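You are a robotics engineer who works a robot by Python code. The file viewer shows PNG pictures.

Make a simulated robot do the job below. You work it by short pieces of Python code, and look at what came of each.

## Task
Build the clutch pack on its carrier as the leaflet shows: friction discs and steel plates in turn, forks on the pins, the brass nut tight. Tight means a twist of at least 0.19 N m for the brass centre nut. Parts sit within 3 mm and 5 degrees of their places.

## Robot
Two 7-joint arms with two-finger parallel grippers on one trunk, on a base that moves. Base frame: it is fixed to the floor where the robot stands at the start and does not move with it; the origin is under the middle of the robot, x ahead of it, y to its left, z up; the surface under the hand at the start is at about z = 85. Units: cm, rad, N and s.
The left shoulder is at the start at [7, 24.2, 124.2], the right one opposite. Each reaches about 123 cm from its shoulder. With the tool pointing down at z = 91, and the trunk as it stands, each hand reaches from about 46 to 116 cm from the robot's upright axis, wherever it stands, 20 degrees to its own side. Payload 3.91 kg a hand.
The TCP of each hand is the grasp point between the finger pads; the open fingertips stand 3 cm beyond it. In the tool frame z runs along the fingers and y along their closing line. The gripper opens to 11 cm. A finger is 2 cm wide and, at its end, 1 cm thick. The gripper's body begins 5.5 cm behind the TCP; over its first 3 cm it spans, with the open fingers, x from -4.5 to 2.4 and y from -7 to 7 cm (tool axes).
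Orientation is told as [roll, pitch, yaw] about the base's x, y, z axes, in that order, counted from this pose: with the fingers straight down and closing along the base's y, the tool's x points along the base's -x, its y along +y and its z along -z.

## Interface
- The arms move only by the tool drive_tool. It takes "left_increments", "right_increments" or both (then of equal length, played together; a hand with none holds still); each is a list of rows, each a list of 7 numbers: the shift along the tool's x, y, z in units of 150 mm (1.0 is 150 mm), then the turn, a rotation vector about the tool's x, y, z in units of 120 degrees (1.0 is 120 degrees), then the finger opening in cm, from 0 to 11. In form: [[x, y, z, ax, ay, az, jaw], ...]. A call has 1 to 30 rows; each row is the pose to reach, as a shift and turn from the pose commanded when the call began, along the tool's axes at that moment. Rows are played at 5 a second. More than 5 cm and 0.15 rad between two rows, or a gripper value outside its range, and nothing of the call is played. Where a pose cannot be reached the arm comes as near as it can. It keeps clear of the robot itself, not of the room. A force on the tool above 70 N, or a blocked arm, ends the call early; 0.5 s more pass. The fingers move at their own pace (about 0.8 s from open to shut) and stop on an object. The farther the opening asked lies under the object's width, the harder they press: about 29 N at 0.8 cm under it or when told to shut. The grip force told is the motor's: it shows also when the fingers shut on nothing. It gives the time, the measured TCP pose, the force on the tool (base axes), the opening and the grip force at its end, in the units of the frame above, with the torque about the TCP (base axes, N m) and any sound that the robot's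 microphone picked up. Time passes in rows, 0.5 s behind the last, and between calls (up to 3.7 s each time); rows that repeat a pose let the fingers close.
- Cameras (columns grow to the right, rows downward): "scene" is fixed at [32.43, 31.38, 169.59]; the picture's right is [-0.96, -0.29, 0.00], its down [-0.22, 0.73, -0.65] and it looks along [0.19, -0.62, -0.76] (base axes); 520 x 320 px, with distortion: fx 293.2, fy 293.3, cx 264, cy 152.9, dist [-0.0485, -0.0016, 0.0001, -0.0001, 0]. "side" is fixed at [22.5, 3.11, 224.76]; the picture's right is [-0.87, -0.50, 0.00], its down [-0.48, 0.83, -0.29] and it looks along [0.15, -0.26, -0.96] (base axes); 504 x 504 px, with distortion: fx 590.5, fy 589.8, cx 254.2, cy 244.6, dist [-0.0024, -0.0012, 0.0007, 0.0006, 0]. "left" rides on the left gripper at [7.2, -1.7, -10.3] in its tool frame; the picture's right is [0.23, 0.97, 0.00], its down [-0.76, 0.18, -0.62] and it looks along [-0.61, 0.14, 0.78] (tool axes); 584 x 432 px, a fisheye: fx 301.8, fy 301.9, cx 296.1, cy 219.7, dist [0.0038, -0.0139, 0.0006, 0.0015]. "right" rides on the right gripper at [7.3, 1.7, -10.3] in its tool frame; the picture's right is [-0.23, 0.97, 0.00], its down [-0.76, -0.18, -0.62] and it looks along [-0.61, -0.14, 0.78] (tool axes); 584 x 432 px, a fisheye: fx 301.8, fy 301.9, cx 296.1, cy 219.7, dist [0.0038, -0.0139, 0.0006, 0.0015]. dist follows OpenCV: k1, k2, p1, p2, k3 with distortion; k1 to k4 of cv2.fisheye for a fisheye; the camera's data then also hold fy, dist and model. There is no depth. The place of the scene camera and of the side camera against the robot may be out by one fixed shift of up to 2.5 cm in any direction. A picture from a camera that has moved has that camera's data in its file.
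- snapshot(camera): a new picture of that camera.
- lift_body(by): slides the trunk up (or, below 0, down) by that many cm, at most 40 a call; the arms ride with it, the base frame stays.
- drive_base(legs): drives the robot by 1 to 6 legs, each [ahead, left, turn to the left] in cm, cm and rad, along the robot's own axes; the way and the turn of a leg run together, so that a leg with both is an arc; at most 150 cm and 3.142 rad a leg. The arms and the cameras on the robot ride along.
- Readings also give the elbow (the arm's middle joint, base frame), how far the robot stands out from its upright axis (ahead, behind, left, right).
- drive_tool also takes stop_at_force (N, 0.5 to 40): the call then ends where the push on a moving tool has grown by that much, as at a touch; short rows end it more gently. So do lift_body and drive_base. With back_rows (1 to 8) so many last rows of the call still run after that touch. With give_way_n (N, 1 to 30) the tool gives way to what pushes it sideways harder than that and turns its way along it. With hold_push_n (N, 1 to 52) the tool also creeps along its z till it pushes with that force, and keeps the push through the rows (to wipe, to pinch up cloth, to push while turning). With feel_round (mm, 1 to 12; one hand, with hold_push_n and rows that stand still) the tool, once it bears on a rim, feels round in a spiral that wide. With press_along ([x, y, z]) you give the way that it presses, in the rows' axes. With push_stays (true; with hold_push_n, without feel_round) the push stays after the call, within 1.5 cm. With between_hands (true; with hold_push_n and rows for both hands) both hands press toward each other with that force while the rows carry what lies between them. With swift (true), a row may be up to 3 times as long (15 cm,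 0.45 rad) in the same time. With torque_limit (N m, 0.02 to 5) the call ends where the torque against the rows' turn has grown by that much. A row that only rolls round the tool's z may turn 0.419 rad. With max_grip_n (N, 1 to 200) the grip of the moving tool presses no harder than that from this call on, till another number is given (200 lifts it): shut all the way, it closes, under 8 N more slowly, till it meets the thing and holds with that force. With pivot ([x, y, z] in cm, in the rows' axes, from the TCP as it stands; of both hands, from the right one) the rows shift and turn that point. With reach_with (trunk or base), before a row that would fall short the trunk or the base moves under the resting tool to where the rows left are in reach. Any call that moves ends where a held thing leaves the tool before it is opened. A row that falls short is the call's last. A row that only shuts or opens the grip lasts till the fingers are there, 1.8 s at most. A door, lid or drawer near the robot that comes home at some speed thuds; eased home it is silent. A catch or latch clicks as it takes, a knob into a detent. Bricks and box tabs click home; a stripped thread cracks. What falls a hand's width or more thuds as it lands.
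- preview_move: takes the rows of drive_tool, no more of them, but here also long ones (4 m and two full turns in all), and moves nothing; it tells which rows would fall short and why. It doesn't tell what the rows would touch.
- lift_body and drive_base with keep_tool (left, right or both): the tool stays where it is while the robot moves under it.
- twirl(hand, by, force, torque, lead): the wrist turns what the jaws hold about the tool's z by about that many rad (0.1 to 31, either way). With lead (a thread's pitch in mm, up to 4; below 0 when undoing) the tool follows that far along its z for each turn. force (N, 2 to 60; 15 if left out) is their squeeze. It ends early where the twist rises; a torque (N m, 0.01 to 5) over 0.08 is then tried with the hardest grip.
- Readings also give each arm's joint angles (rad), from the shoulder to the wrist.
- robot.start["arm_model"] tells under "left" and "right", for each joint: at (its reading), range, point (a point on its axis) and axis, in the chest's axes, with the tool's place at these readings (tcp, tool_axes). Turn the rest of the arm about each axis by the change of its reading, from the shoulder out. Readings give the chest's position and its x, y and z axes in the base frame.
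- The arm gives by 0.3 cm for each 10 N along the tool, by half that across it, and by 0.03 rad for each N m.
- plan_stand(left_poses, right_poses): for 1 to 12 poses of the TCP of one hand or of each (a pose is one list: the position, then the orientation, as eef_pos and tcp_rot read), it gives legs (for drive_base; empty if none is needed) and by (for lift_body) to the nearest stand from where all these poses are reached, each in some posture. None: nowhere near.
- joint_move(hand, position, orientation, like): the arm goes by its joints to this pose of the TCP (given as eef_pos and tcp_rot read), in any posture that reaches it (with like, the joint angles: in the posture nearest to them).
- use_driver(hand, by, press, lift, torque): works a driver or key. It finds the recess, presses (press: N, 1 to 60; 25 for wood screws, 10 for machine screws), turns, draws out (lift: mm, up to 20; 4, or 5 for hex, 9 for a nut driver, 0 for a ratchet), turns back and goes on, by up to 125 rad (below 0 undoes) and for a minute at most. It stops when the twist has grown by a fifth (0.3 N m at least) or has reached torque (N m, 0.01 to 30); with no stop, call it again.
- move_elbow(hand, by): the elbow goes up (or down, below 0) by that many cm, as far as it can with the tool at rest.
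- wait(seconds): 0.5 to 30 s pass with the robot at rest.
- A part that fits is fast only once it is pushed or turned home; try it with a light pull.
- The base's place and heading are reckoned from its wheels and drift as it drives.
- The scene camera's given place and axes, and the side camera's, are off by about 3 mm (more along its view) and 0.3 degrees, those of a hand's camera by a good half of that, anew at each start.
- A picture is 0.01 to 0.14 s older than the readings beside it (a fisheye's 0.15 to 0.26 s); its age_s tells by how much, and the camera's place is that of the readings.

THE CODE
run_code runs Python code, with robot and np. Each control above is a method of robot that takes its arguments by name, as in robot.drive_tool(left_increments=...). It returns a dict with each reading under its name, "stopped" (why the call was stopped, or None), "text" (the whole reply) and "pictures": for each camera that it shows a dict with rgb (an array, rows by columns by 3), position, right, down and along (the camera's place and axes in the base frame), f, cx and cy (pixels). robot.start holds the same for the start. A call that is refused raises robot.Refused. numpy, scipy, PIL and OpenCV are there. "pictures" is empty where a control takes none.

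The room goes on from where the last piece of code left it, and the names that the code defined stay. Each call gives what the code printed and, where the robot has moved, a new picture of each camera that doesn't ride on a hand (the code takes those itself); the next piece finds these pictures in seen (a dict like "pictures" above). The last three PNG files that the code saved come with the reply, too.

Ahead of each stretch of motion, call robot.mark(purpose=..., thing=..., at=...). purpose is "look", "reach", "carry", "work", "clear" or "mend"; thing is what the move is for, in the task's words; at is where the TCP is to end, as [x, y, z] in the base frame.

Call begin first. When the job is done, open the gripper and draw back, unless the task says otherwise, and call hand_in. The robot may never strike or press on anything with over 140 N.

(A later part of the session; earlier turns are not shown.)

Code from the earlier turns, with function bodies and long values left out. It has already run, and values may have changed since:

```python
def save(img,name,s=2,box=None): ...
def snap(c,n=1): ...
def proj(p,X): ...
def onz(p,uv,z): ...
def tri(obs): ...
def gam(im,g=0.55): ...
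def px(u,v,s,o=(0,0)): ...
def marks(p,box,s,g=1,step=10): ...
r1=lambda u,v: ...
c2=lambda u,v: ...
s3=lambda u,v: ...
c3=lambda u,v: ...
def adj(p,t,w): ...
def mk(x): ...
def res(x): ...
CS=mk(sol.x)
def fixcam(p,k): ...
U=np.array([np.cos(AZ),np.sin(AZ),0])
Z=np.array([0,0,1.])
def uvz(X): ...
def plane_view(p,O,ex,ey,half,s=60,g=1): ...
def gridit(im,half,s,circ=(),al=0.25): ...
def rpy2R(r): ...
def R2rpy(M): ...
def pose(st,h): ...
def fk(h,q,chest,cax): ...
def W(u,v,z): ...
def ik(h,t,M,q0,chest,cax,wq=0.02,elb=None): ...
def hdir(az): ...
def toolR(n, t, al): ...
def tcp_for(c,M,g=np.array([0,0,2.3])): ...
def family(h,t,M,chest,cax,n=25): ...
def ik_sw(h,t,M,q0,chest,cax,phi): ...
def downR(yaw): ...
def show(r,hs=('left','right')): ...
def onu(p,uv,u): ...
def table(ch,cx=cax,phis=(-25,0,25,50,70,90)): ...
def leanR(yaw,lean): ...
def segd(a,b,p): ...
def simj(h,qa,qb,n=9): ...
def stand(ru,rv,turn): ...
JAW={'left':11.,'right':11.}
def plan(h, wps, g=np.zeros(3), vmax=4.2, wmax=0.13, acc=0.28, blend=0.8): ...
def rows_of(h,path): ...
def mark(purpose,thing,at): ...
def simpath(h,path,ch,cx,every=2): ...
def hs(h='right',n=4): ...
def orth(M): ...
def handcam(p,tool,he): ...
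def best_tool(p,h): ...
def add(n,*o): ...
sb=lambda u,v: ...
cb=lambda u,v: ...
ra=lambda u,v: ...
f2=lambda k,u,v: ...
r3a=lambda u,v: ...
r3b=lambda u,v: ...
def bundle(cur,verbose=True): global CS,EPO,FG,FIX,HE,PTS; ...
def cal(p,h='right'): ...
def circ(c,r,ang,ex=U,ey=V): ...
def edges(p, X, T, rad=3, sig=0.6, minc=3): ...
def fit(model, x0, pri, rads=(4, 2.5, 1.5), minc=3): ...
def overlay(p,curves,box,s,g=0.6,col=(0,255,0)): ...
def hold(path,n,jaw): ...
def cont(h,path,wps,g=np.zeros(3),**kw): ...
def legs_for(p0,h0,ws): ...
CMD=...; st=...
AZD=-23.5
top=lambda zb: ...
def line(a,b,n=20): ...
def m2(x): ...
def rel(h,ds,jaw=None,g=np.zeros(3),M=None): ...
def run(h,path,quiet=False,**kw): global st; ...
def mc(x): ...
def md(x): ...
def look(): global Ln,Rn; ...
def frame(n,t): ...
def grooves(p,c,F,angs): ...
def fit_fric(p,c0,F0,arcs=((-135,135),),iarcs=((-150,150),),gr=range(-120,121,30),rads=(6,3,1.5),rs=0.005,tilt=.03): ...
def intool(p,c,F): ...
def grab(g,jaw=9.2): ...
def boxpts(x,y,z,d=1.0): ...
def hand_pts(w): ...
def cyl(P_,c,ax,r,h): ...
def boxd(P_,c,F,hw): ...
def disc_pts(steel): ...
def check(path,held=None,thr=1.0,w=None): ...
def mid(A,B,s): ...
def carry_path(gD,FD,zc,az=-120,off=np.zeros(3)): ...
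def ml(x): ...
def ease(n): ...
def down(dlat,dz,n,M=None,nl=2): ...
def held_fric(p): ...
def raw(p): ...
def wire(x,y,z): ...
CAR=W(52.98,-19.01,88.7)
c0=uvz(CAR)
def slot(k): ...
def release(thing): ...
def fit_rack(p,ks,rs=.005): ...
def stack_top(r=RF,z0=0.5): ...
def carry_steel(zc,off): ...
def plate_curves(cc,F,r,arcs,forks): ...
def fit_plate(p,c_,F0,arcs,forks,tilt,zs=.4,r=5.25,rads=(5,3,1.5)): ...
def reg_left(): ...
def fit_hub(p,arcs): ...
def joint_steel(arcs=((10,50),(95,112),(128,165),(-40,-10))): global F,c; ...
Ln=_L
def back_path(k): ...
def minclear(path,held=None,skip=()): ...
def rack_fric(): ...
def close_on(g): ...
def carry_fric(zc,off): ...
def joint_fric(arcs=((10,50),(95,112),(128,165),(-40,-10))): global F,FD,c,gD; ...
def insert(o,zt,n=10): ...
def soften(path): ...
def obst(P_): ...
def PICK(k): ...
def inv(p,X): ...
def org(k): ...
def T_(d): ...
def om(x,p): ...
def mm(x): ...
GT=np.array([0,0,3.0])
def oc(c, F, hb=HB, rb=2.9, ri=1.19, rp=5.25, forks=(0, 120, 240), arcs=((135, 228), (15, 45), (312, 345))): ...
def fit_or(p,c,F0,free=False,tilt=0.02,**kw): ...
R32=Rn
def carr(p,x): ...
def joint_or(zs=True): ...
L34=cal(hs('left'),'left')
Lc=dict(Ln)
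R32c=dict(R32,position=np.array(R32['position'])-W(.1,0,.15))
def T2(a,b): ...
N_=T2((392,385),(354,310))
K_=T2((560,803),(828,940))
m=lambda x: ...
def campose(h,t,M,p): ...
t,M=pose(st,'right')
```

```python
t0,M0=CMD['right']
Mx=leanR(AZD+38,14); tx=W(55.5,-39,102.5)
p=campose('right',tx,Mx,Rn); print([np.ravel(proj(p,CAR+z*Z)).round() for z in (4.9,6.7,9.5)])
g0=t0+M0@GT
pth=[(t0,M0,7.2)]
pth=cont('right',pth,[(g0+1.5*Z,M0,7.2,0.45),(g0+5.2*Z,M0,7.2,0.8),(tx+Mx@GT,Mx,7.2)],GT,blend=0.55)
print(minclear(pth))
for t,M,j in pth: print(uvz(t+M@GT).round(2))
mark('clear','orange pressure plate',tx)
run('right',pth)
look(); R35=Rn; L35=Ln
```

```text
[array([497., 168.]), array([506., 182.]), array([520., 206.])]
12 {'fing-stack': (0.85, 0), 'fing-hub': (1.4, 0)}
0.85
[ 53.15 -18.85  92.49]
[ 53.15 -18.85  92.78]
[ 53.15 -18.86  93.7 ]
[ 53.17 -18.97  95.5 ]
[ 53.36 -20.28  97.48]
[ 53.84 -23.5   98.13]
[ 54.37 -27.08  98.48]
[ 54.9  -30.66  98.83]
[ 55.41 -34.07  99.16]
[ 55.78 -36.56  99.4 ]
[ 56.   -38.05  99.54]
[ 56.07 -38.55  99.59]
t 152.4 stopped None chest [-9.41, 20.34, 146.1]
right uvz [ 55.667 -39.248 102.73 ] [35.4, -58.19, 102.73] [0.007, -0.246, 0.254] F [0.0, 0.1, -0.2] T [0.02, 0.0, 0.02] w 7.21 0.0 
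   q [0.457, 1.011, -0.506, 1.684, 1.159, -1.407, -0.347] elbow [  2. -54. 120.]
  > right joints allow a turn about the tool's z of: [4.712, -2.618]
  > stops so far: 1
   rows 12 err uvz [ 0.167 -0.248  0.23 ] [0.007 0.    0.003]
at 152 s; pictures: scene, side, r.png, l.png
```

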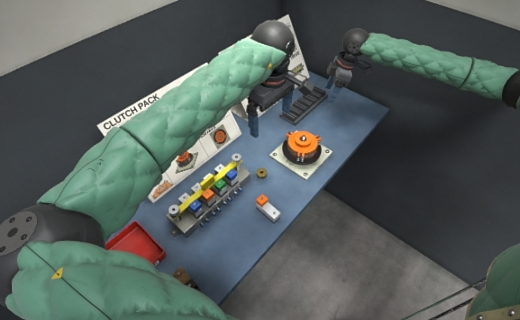

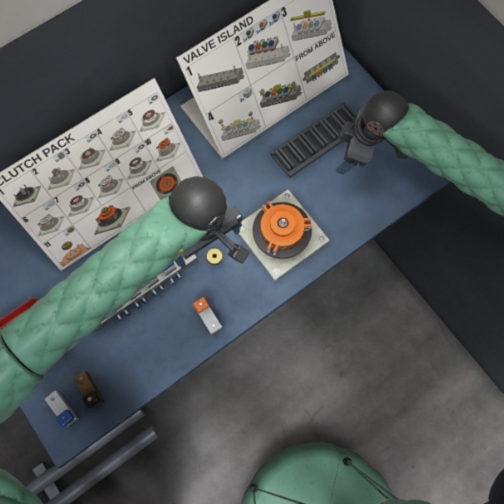

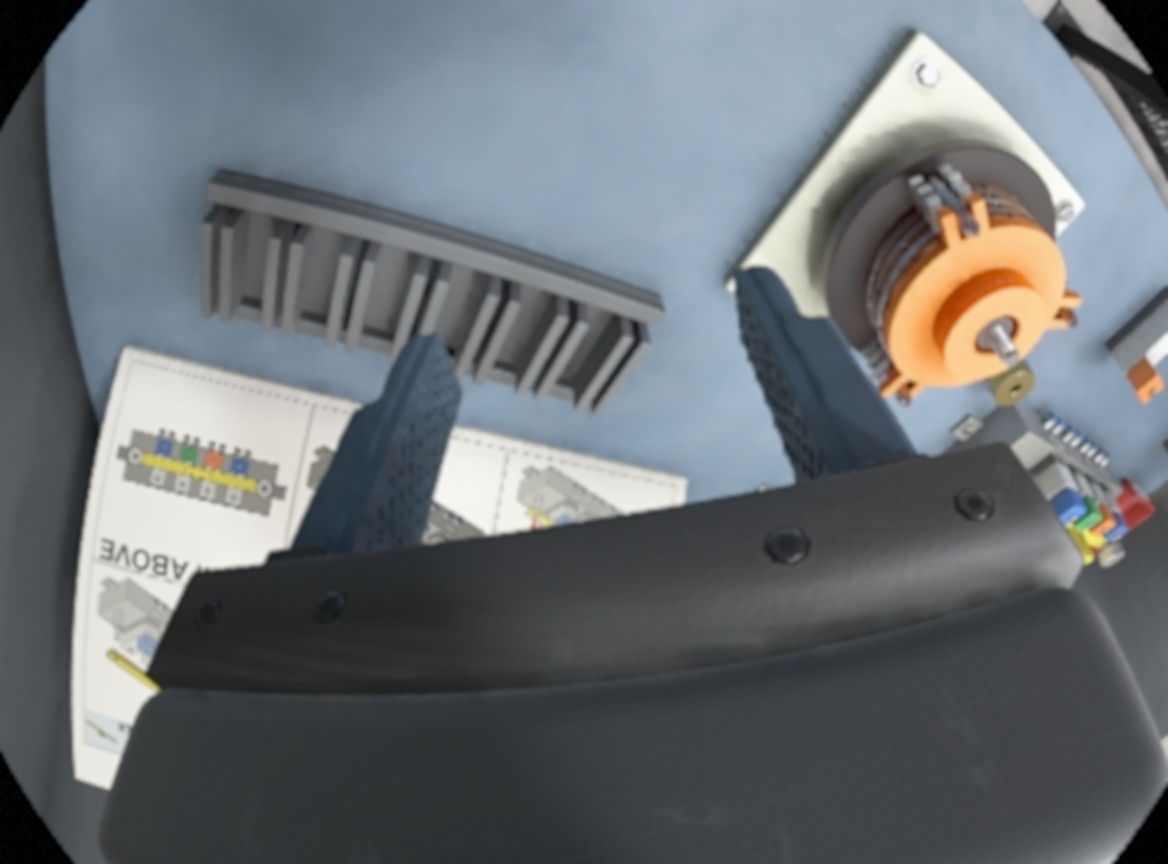

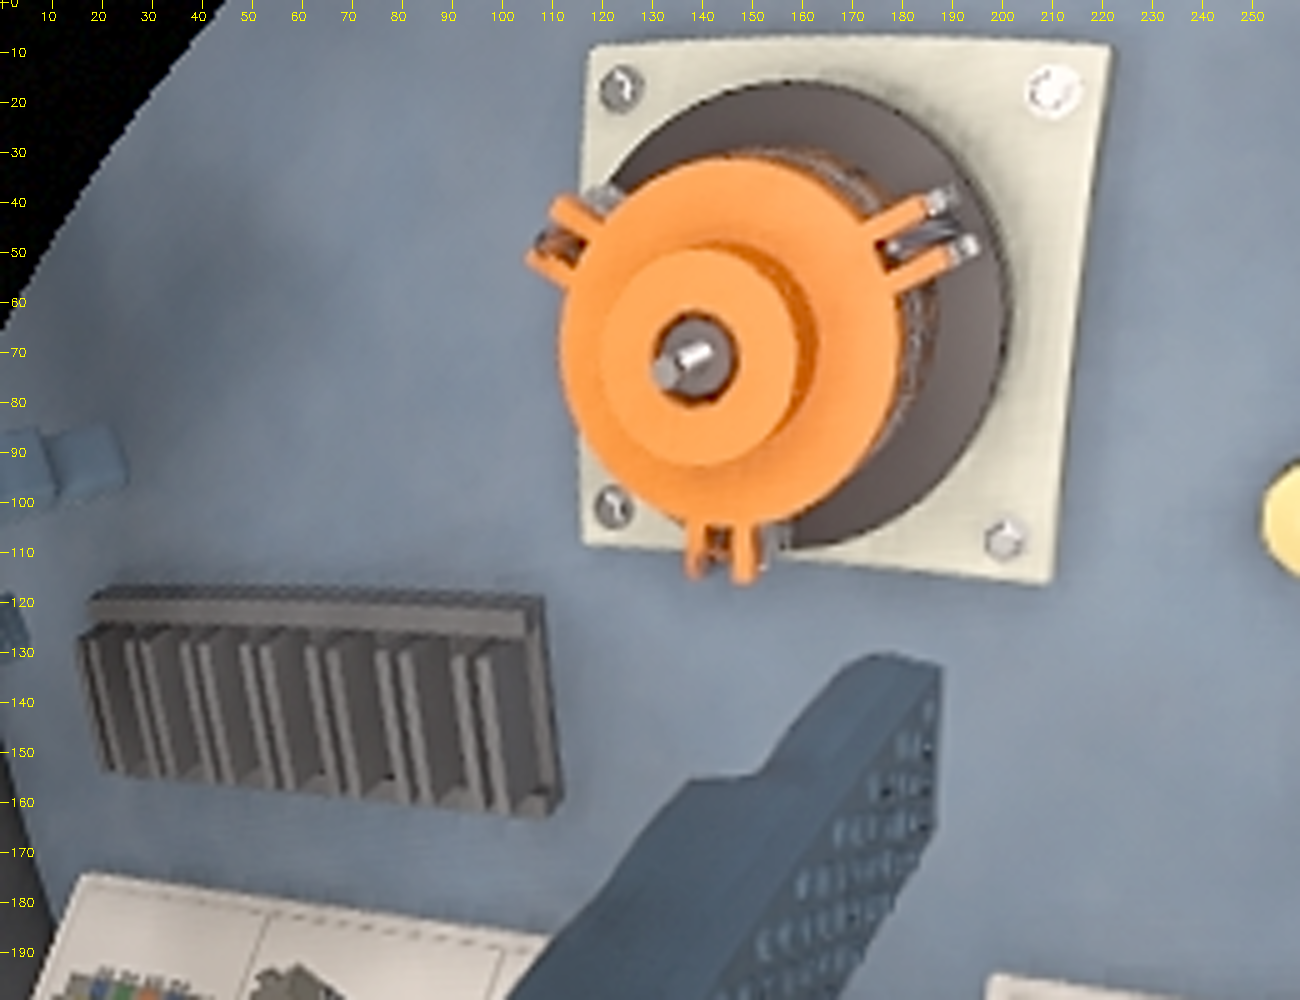

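```python
save(marks(R35,(400,60,560,220),7,0.6),'a.png',1)
Mn=downR(AZD+40); tn=W(57.87,-2.33,88.55)
print(CMD['left'][0],pose(st,'left')[0],JAW)
pl=plan('left',[(tn+11*Z-0.5*U,Mn,6.0),(tn+3*Z,Mn,6.0,0.7),(tn,Mn,6.0,0.3)],blend=0.7)
pl=soften(pl)
print(robot.preview_move(left_increments=rows_of('left',pl+[(tn+12*Z,Mn,6),(W(53,-19.2,101),downR(AZD+28),6),(W(53,-19.2,97),downR(AZD+28),6)]))['text'])
q=np.array(st['left_joint angles']); ch=np.array(st['chest position']); cxx=np.array(st['chest axes'])
for t,M,j in pl+[(tn+12*Z,Mn,6),(W(53,-19.2,101),downR(AZD+28),6),(W(53,-19.2,97),downR(AZD+28),6)]:
    q,e=ik('left',t,M,q,ch,cxx); print(uvz(t).round(1),q.round(2),round(e,2),uvz(fk('left',q,ch,cxx)[2][3]).round())
```

```text
[ 47.72 -19.43 120.06] [ 47.85 -19.68 120.02] {'left': 11.0, 'right': 7.2}
every row is in reach
[ 51.6   1.1 119.6] [ 1.4   0.31 -1.51  1.74 -1.73  1.6  -1.71] 0.0 [ 42.  50. 138.]
[ 52.    0.9 118.2] [ 1.39  0.3  -1.52  1.72 -1.74  1.59 -1.67] 0.0 [ 42.  50. 137.]
[ 52.7   0.5 115.9] [ 1.36  0.29 -1.53  1.69 -1.77  1.57 -1.6 ] 0.0 [ 42.  49. 136.]
[ 53.6  -0.1 112.7] [ 1.33  0.28 -1.55  1.64 -1.8   1.55 -1.51] 0.0 [ 42.  49. 134.]
[ 54.6  -0.7 109.2] [ 1.29  0.26 -1.56  1.59 -1.84  1.52 -1.41] 0.0 [ 41.  47. 132.]
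[ 55.6  -1.3 105.7] [ 1.26  0.24 -1.57  1.53 -1.87  1.49 -1.32] 0.0 [ 41.  46. 130.]
[ 56.5  -1.8 102.3] [ 1.22  0.21 -1.57  1.47 -1.9   1.46 -1.23] 0.0 [ 41.  45. 128.]
[57.2 -2.2 99.1] [ 1.19  0.19 -1.58  1.41 -1.93  1.43 -1.18] 0.0 [ 40.  44. 126.]
[57.6 -2.3 96.2] [ 1.16  0.18 -1.59  1.37 -1.95  1.4  -1.18] 0.0 [ 40.  43. 125.]
[57.7 -2.3 93.5] [ 1.14  0.17 -1.61  1.33 -1.96  1.37 -1.2 ] 0.0 [ 39.  43. 124.]
[57.8 -2.3 91.3] [ 1.12  0.16 -1.62  1.3  -1.97  1.35 -1.21] 0.0 [ 39.  42. 123.]
[57.9 -2.3 90. ] [ 1.11  0.15 -1.62  1.28 -1.98  1.33 -1.22] 0.0 [ 38.  42. 122.]
[57.9 -2.3 89.2] [ 1.1   0.15 -1.63  1.27 -1.98  1.33 -1.22] 0.0 [ 38.  42. 122.]
[57.9 -2.3 88.7] [ 1.1   0.14 -1.63  1.26 -1.99  1.32 -1.23] 0.0 [ 38.  42. 122.]
[57.9 -2.3 88.6] [ 1.1   0.14 -1.63  1.26 -1.99  1.32 -1.23] 0.0 [ 38.  41. 122.]
[57.9 -2.3 88.6] [ 1.1   0.14 -1.63  1.26 -1.99  1.32 -1.23] 0.0 [ 38.  41. 121.]
[ 57.9  -2.3 100.6] [ 1.2   0.19 -1.57  1.41 -1.92  1.45 -1.16] 0.0 [ 40.  44. 127.]
[ 53.  -19.2 101. ] [ 1.21 -0.1  -1.6   1.21 -1.91  1.45 -1.29] 0.0 [ 39.  28. 127.]
[ 53.  -19.2  97. ] [ 1.17 -0.11 -1.62  1.16 -1.94  1.41 -1.31] 0.0 [ 39.  28. 125.]
at 152 s; pictures: scene, side, a.png
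```

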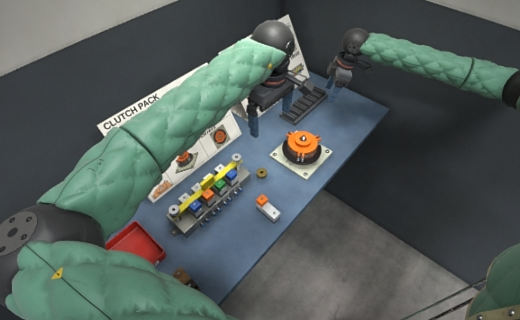

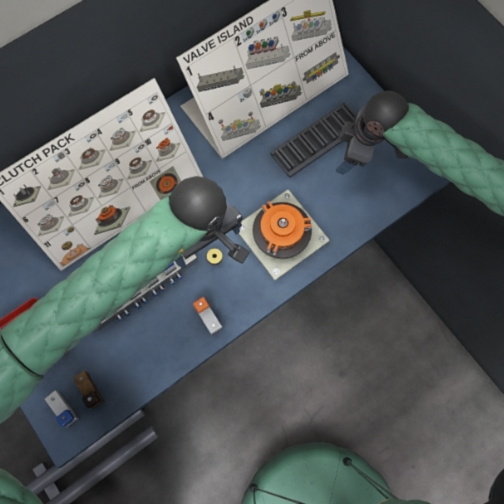

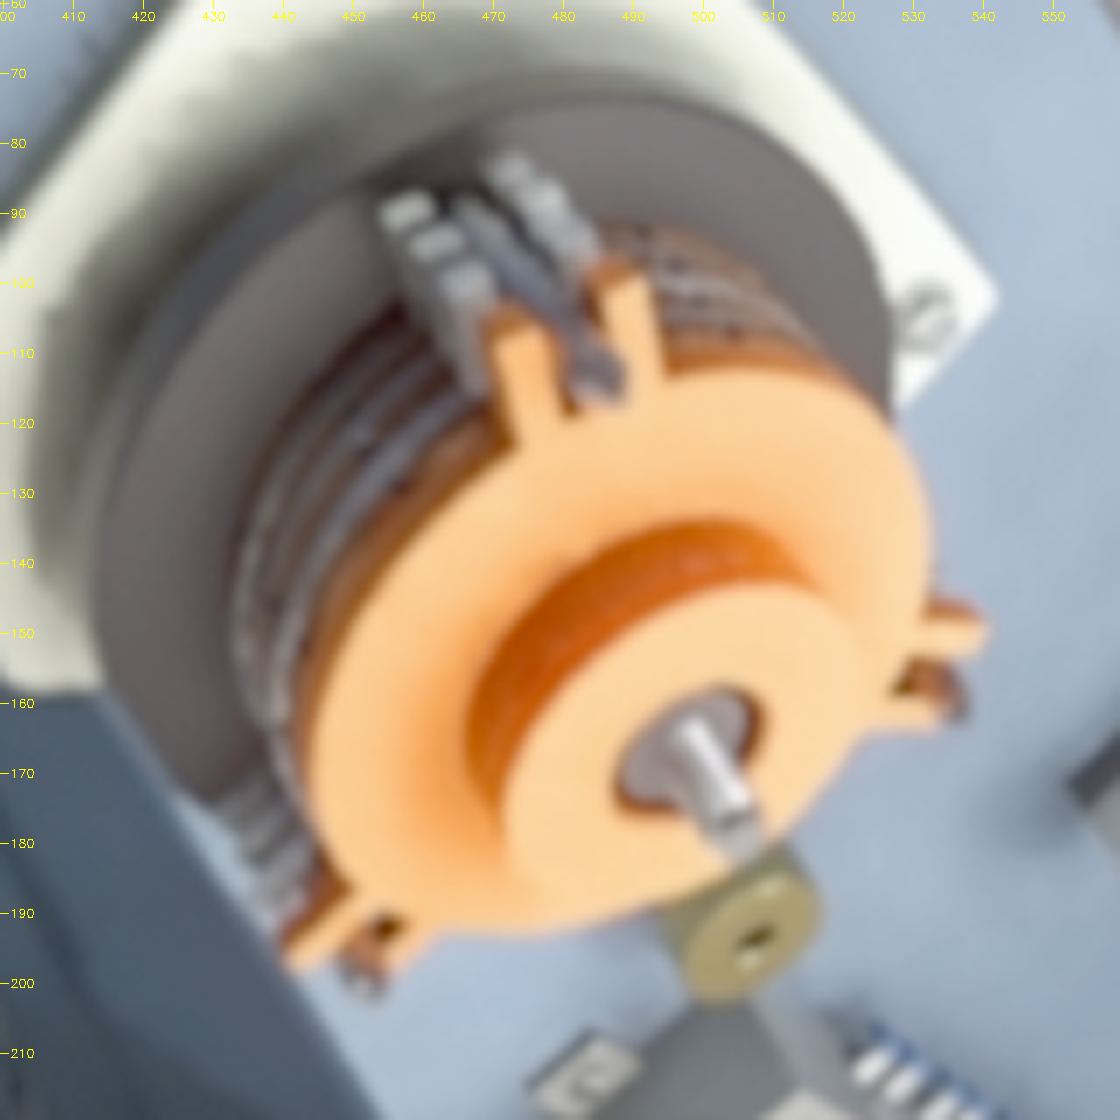

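```python
tn=W(57.87-.18,-2.33+.15,88.55)
pl=soften(plan('left',[(tn+11*Z-0.5*U,Mn,6.0),(tn+3*Z,Mn,6.0,0.7),(tn,Mn,6.0,0.3)],blend=0.7))
mark('reach','brass nut',tn)
run('left',pl)
def look2():
    global Rn,Ln
    Rn=cal(hs()); Ln=cal(hs('left'),'left')
    save(gam(Ln['rgb'],0.7),'l.png'); save(marks(Rn,(420,90,580,250),6,0.7),'r.png',1)
look2(); L36=Ln
```

```text
t 156.8 stopped None chest [-9.49, 20.24, 146.15]
left uvz [57.719 -2.186 88.64 ] [52.06, -25.02, 88.64] [0.003, -0.003, 0.283] F [0.3, 0.6, -0.2] T [0.0, 0.01, 0.0] w 5.99 0.0 
   q [1.117, 0.162, -1.644, 1.309, -1.984, 1.319, -1.196] elbow [ 38.  43. 122.]
  > left joints allow a turn about the tool's z of: [1.745, -4.712]
  > stops so far: 1
   rows 16 err uvz [ 0.029 -0.006  0.09 ] [ 0.004 -0.002 -0.005]
at 157 s; pictures: scene, side, l.png, r.png
```

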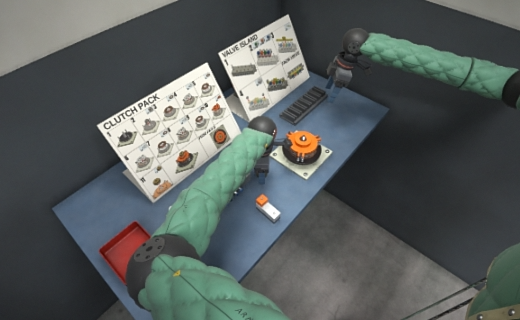

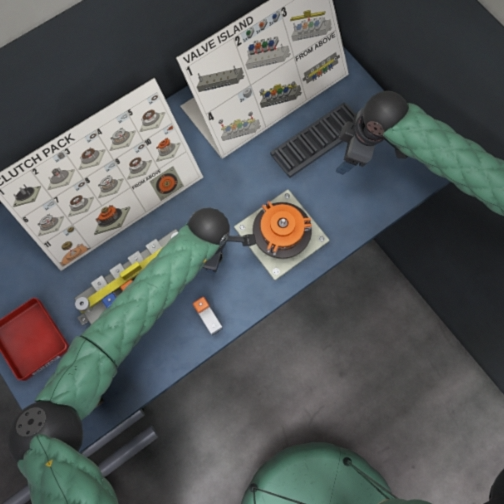

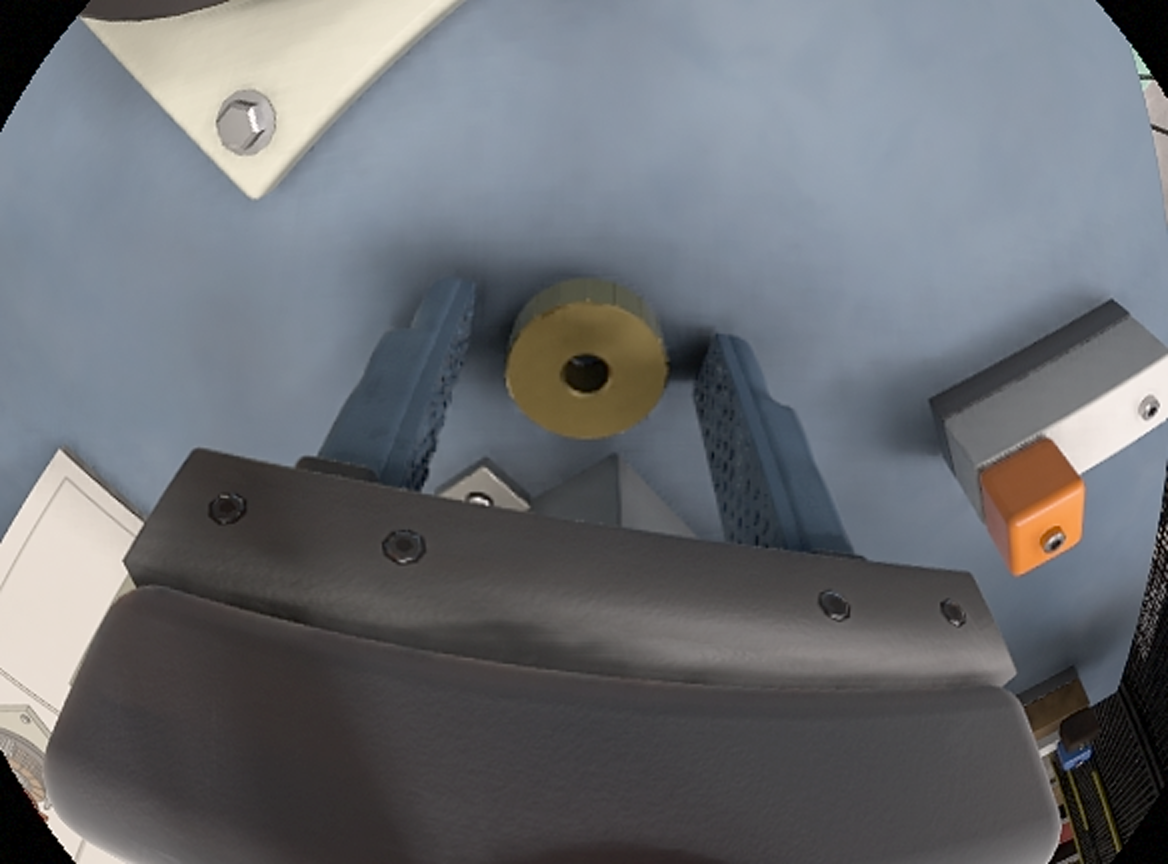

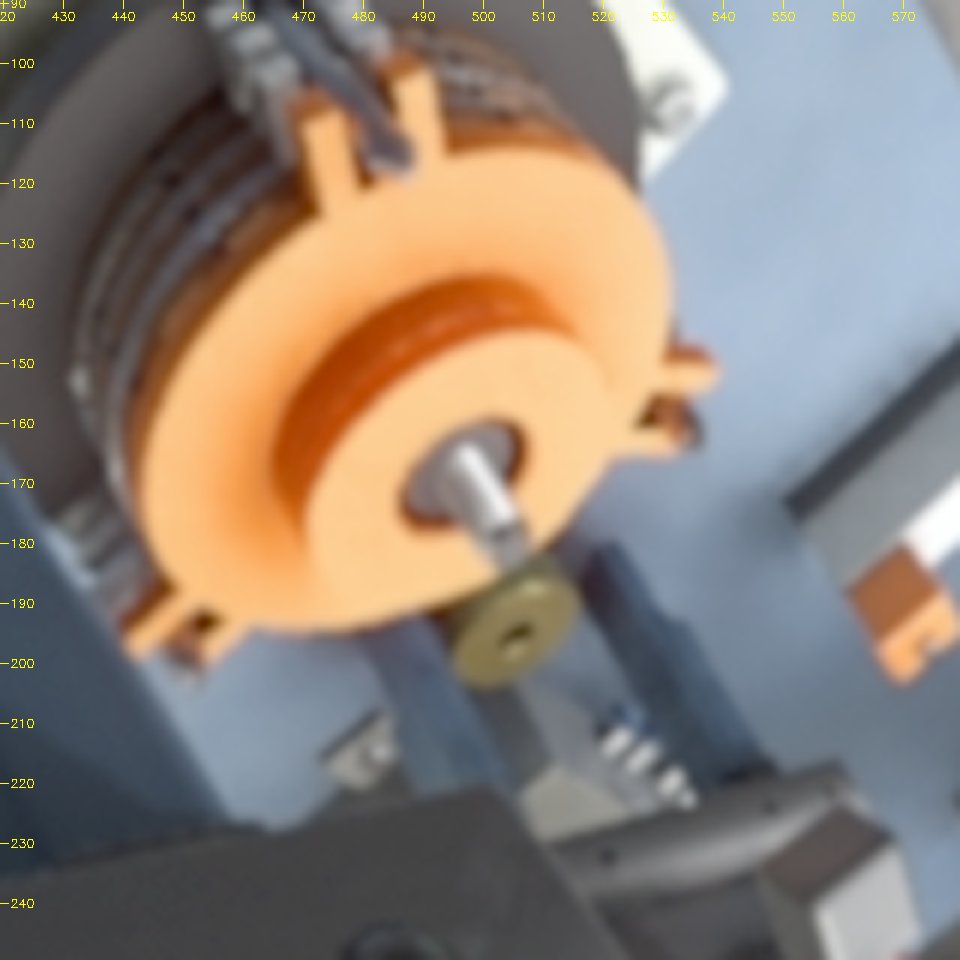

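```python
t,M=pose(st,'left')
EX,EY=M[:,0],M[:,1]
def nm_(x):
    c=t+M@x[:3]
    return [(Ln,circ(c,x[3],np.r_[70:265:5],EX,EY)),(Ln,circ(c,x[4],np.r_[-80:60:14],EX,EY)),(Ln,circ(c-x[5]*Z,x[3],np.r_[-65:40:5],EX,EY)),(Ln,circ(c,x[3]-.02,np.r_[-70:45:5],EX,EY))]
X=onz(Ln,px(586,373,2),86.95); print(M.T@(X-t))
xn2=fit(nm_,[*(M.T@(X-t)),1.89,.55,2.0],[.3,.3,.3,.003,.1,.3],(4,2,1.5))
fc=[]
for s in (1,-1):
    fc+= [line(t+M@[1,3*s,3],t+M@[-1,3*s,3],9),line(t+M@[1,3*s,3],t+M@[1,3*s,-3],25),line(t+M@[-1,3*s,3],t+M@[-1,3*s,-3],25)]
save(overlay(Ln,[X for _,X in nm_(xn2)]+fc,np.array([190,120,400,280]),7,0.55),'a.png',1)
# depth check from the carrier's base plate and the earlier left view
Xb,e=tri([(Ln,px(586,373,2)),(L34,px(392,385,6,(200,40)))]); print(uvz(Xb),e,M.T@(Xb-t))
```

```text
[-0.201 -0.069  1.69 ]
fit [-0.054 -0.102  1.396  1.89   0.558  2.038] sd [0.016 0.005 0.025 0.003 0.006 0.019] n 93 med px 0.13
[57.757 -2.305 87.352] [array([ 0.1, -0. ]), array([-0.,  0.])] [ 0.051 -0.12   1.288]
at 157 s; pictures: a.png
```

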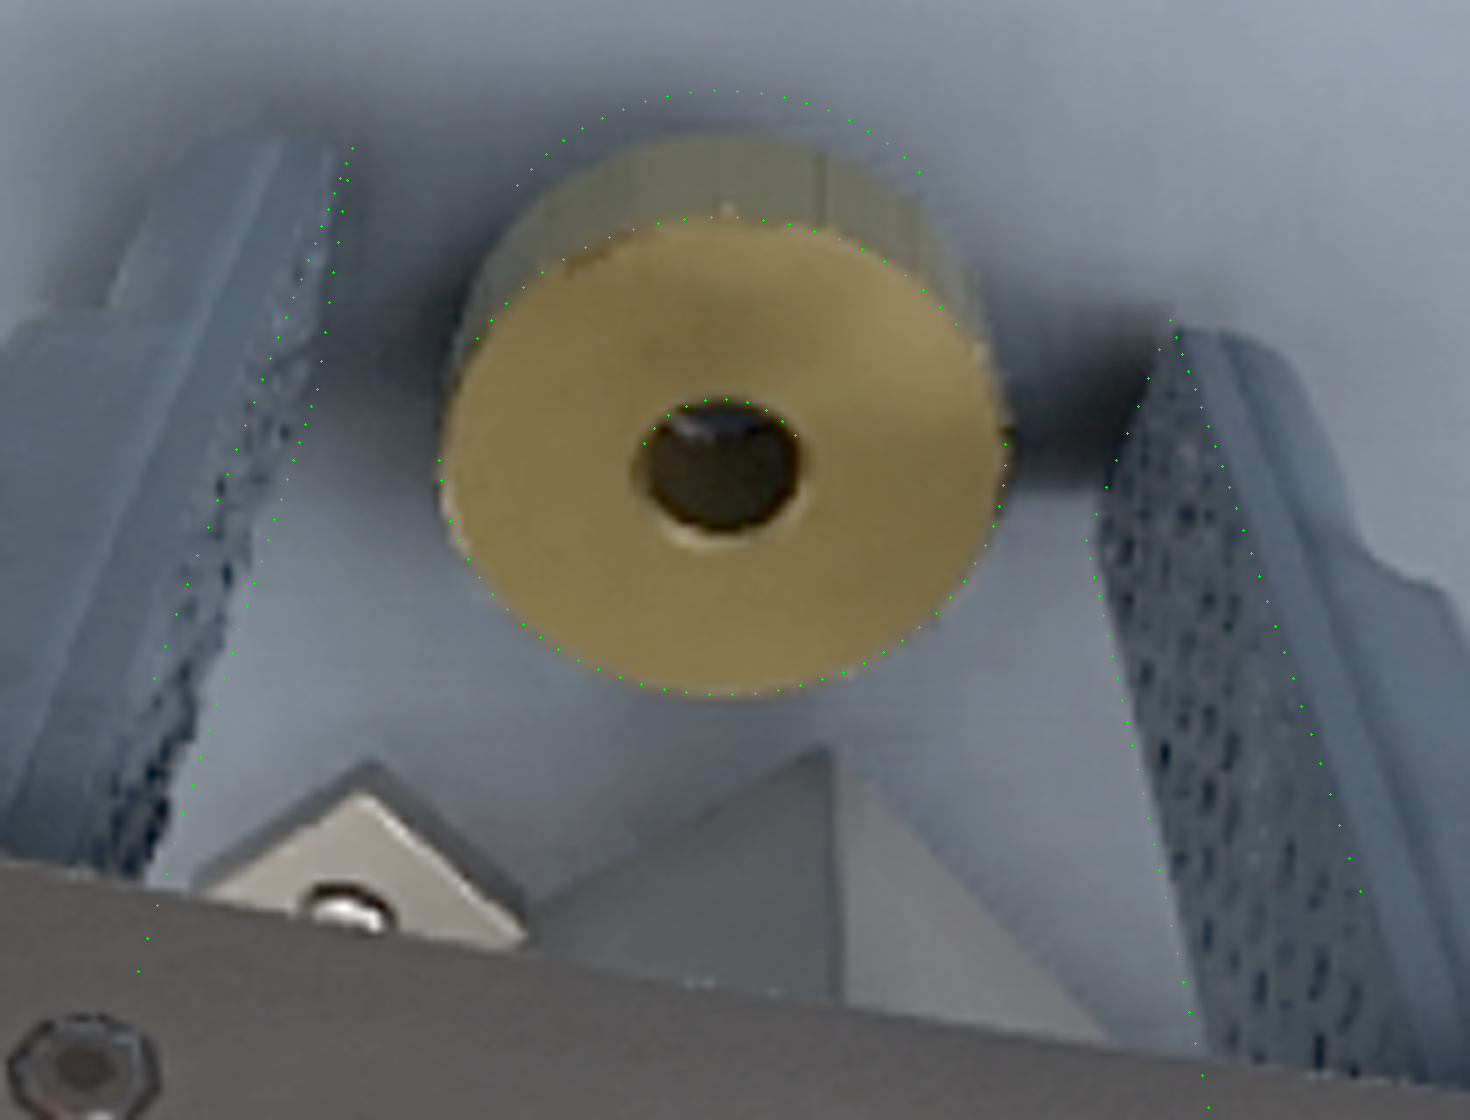

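```python
S=snap('side',4); C=snap('scene',4)
a=marks(S,(20,150,200,280),6,1,20); b=marks(R32,(520,240,584,330),8,1,20)
save(a,'a.png',1); save(b,'b.png',1)
best=[]
for k in ['L1','L3','L5','L6','R1','R2','R3','R4','R5','R6','R7','L34']:
    p=globals()[k]
    try:
        X=onz(dict(CS['S']),np.array([108,212.]),92); uv=np.ravel(proj(p,X)); print(k,uv.round(),np.linalg.norm(X-p['position']).round())
    except Exception as e: print(k,e)
save(L34['rgb'],'c.png',3)
```

```text
L1 [171. 129.] 45.0
L3 [172. 130.] 45.0
L5 [326. 250.] 54.0
L6 [328. 251.] 54.0
R1 [547. 205.] 73.0
R2 [441. 257.] 52.0
R3 [151. 314.] 45.0
R4 [235. 379.] 44.0
R5 [442. 306.] 52.0
R6 [641. 154.] 46.0
R7 [657. 177.] 44.0
L34 [328. 251.] 54.0
at 157 s; pictures: a.png, b.png, c.png
```

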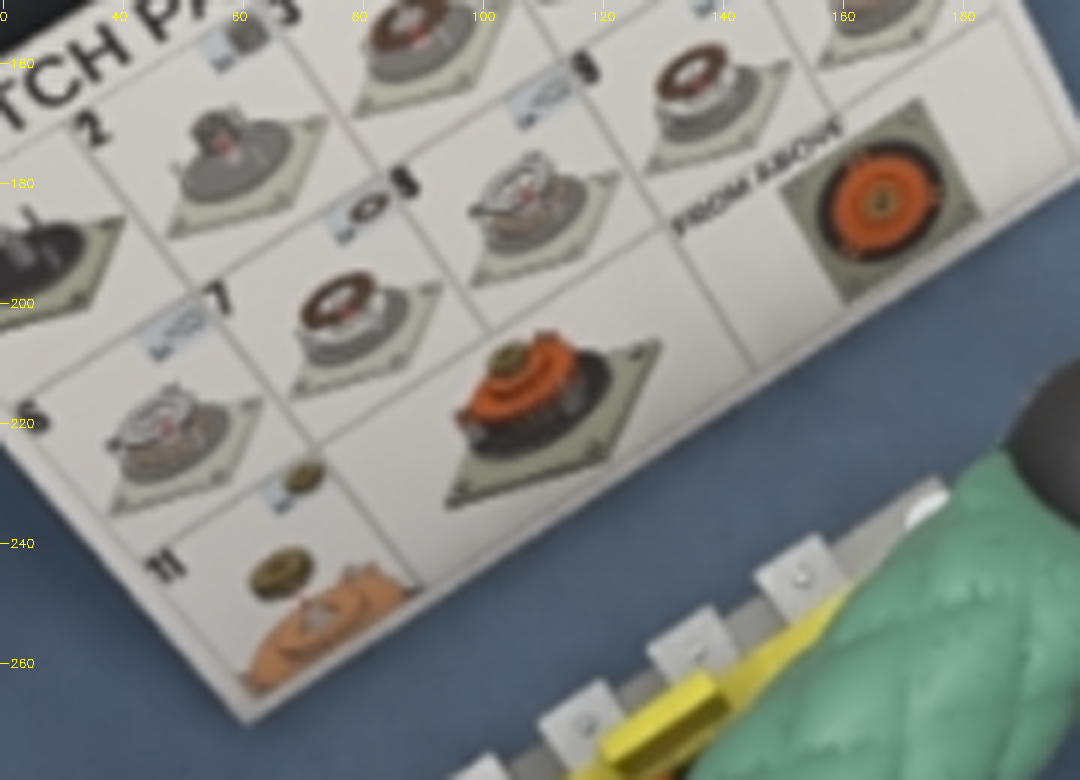

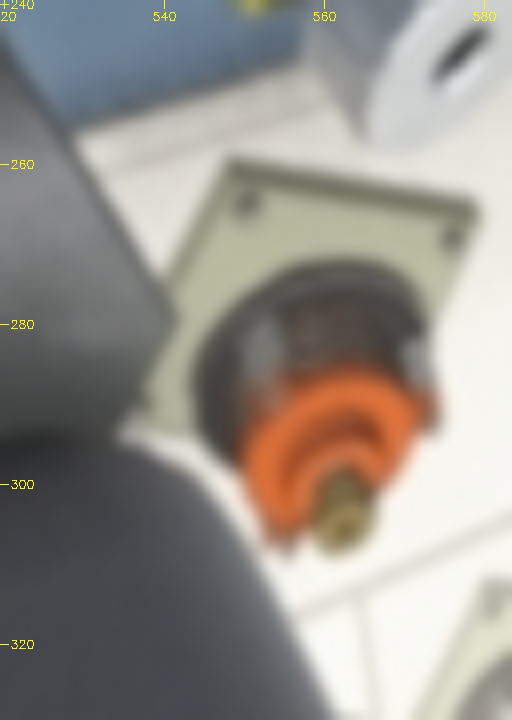

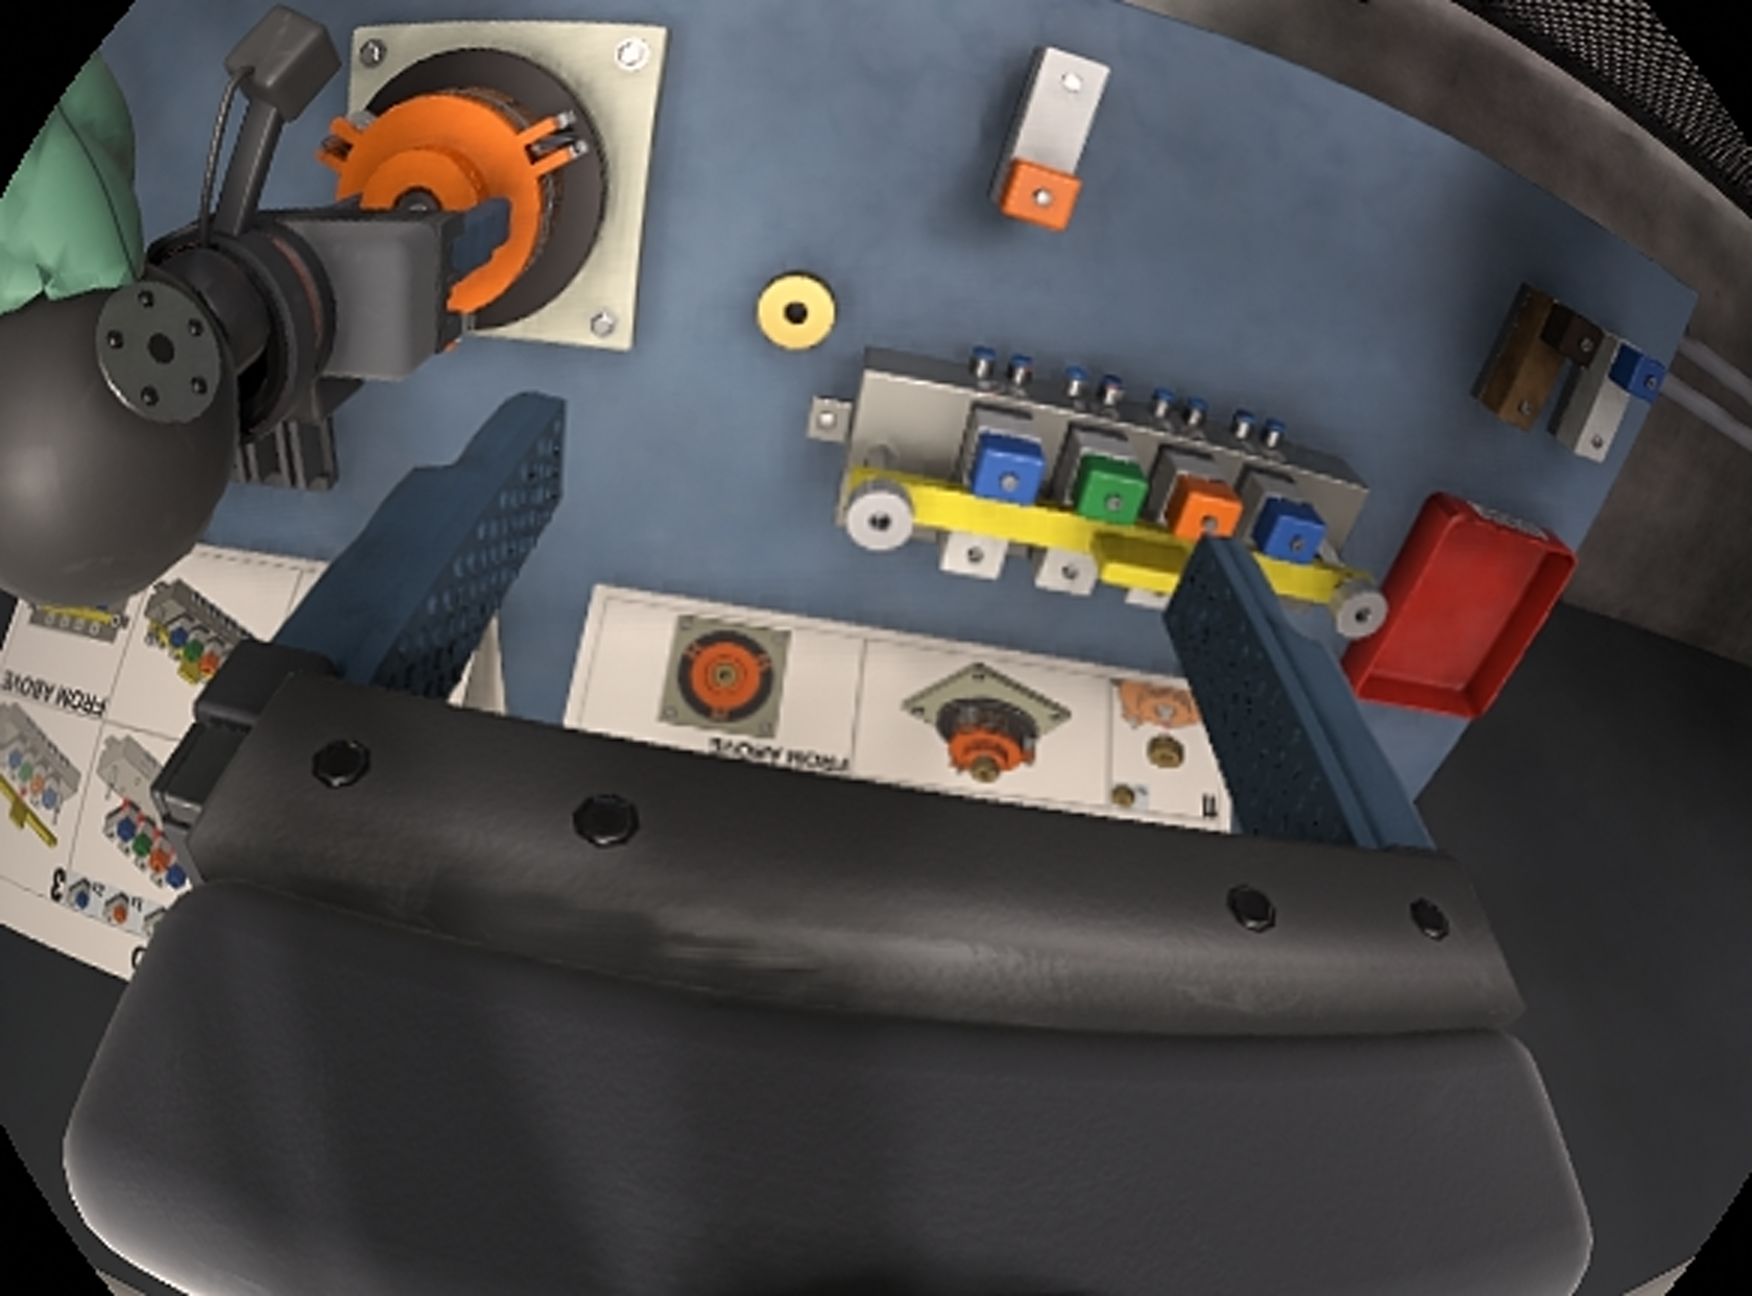

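```python
d=CMD['left'][1]@np.array([-0.09,-0.09,0])
p1=rel('left',[d],jaw=4.8)+rel('left',[d],jaw=2.9)
mark('reach','brass nut',p1[-1][0])
run('left',p1)
assert 3.4<st['left_width']<4.0
L37=cal(hs('left'),'left'); t37=pose(st,'left')
t0,M0=CMD['left']; Mq=downR(AZD+32)
te=W(53.0,-19.17,t0[2]+11.1); dd=(te-t0)*[1,1,0]
pl=soften(plan('left',[(t0+2.5*Z,M0,2.9,0.6),(t0+0.3*dd+10.2*Z,mid(M0,Mq,.3),2.9),(t0+0.7*dd+12.8*Z,mid(M0,Mq,.7),2.9),(te+1.5*Z,Mq,2.9,0.6),(te,Mq,2.9,0.18)],blend=0.6))
for t,M,j in pl: print(uvz(t-3.7*Z).round(2))
mark('carry','brass nut',te-1.5*Z)
run('left',pl)
look2(); L38=Ln; R38=Rn
```

```text
t 157.4 stopped None chest [-9.48, 20.22, 146.14]
left uvz [57.831 -2.268 88.58 ] [52.13, -25.14, 88.58] [0.003, -0.002, 0.285] F [1.1, -1.0, 1.2] T [0.01, -0.03, 0.01] w 3.73 24.9 
   q [1.117, 0.162, -1.644, 1.304, -1.983, 1.319, -1.199] elbow [ 38.  43. 122.]
  > left joints allow a turn about the tool's z of: [1.745, -4.712]
  > stops so far: 1
   rows 2 err uvz [ 0.014 -0.077  0.03 ] [ 0.003 -0.001 -0.003]
[57.81 -2.22 85.2 ]
[57.77 -2.36 86.26]
[57.59 -3.   88.2 ]
[57.08 -4.78 91.22]
[56.38 -7.25 94.24]
[ 55.46 -10.49  96.21]
[ 54.51 -13.83  97.3 ]
[ 53.77 -16.47  97.53]
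[ 53.21 -18.42  97.34]
[ 53.02 -19.11  96.84]
[ 53.   -19.17  96.35]
[ 53.   -19.17  96.05]
[ 53.   -19.17  95.97]
[ 53.   -19.17  95.95]
t 160.4 stopped None chest [-9.48, 20.11, 146.06]
left uvz [ 53.053 -19.241  99.73 ] [40.98, -38.8, 99.73] [0.002, -0.003, 0.147] F [-0.4, -0.1, -1.1] T [0.03, 0.01, 0.02] w 3.73 25.3 
   q [1.201, -0.084, -1.599, 1.236, -1.932, 1.452, -1.199] elbow [ 40.  29. 127.]
  > left joints allow a turn about the tool's z of: [1.745, -4.538]
  > stops so far: 1
   rows 14 err uvz [ 0.053 -0.071  0.08 ] [ 0.002 -0.003 -0.001]
at 160 s; pictures: scene, side, l.png, r.png
```

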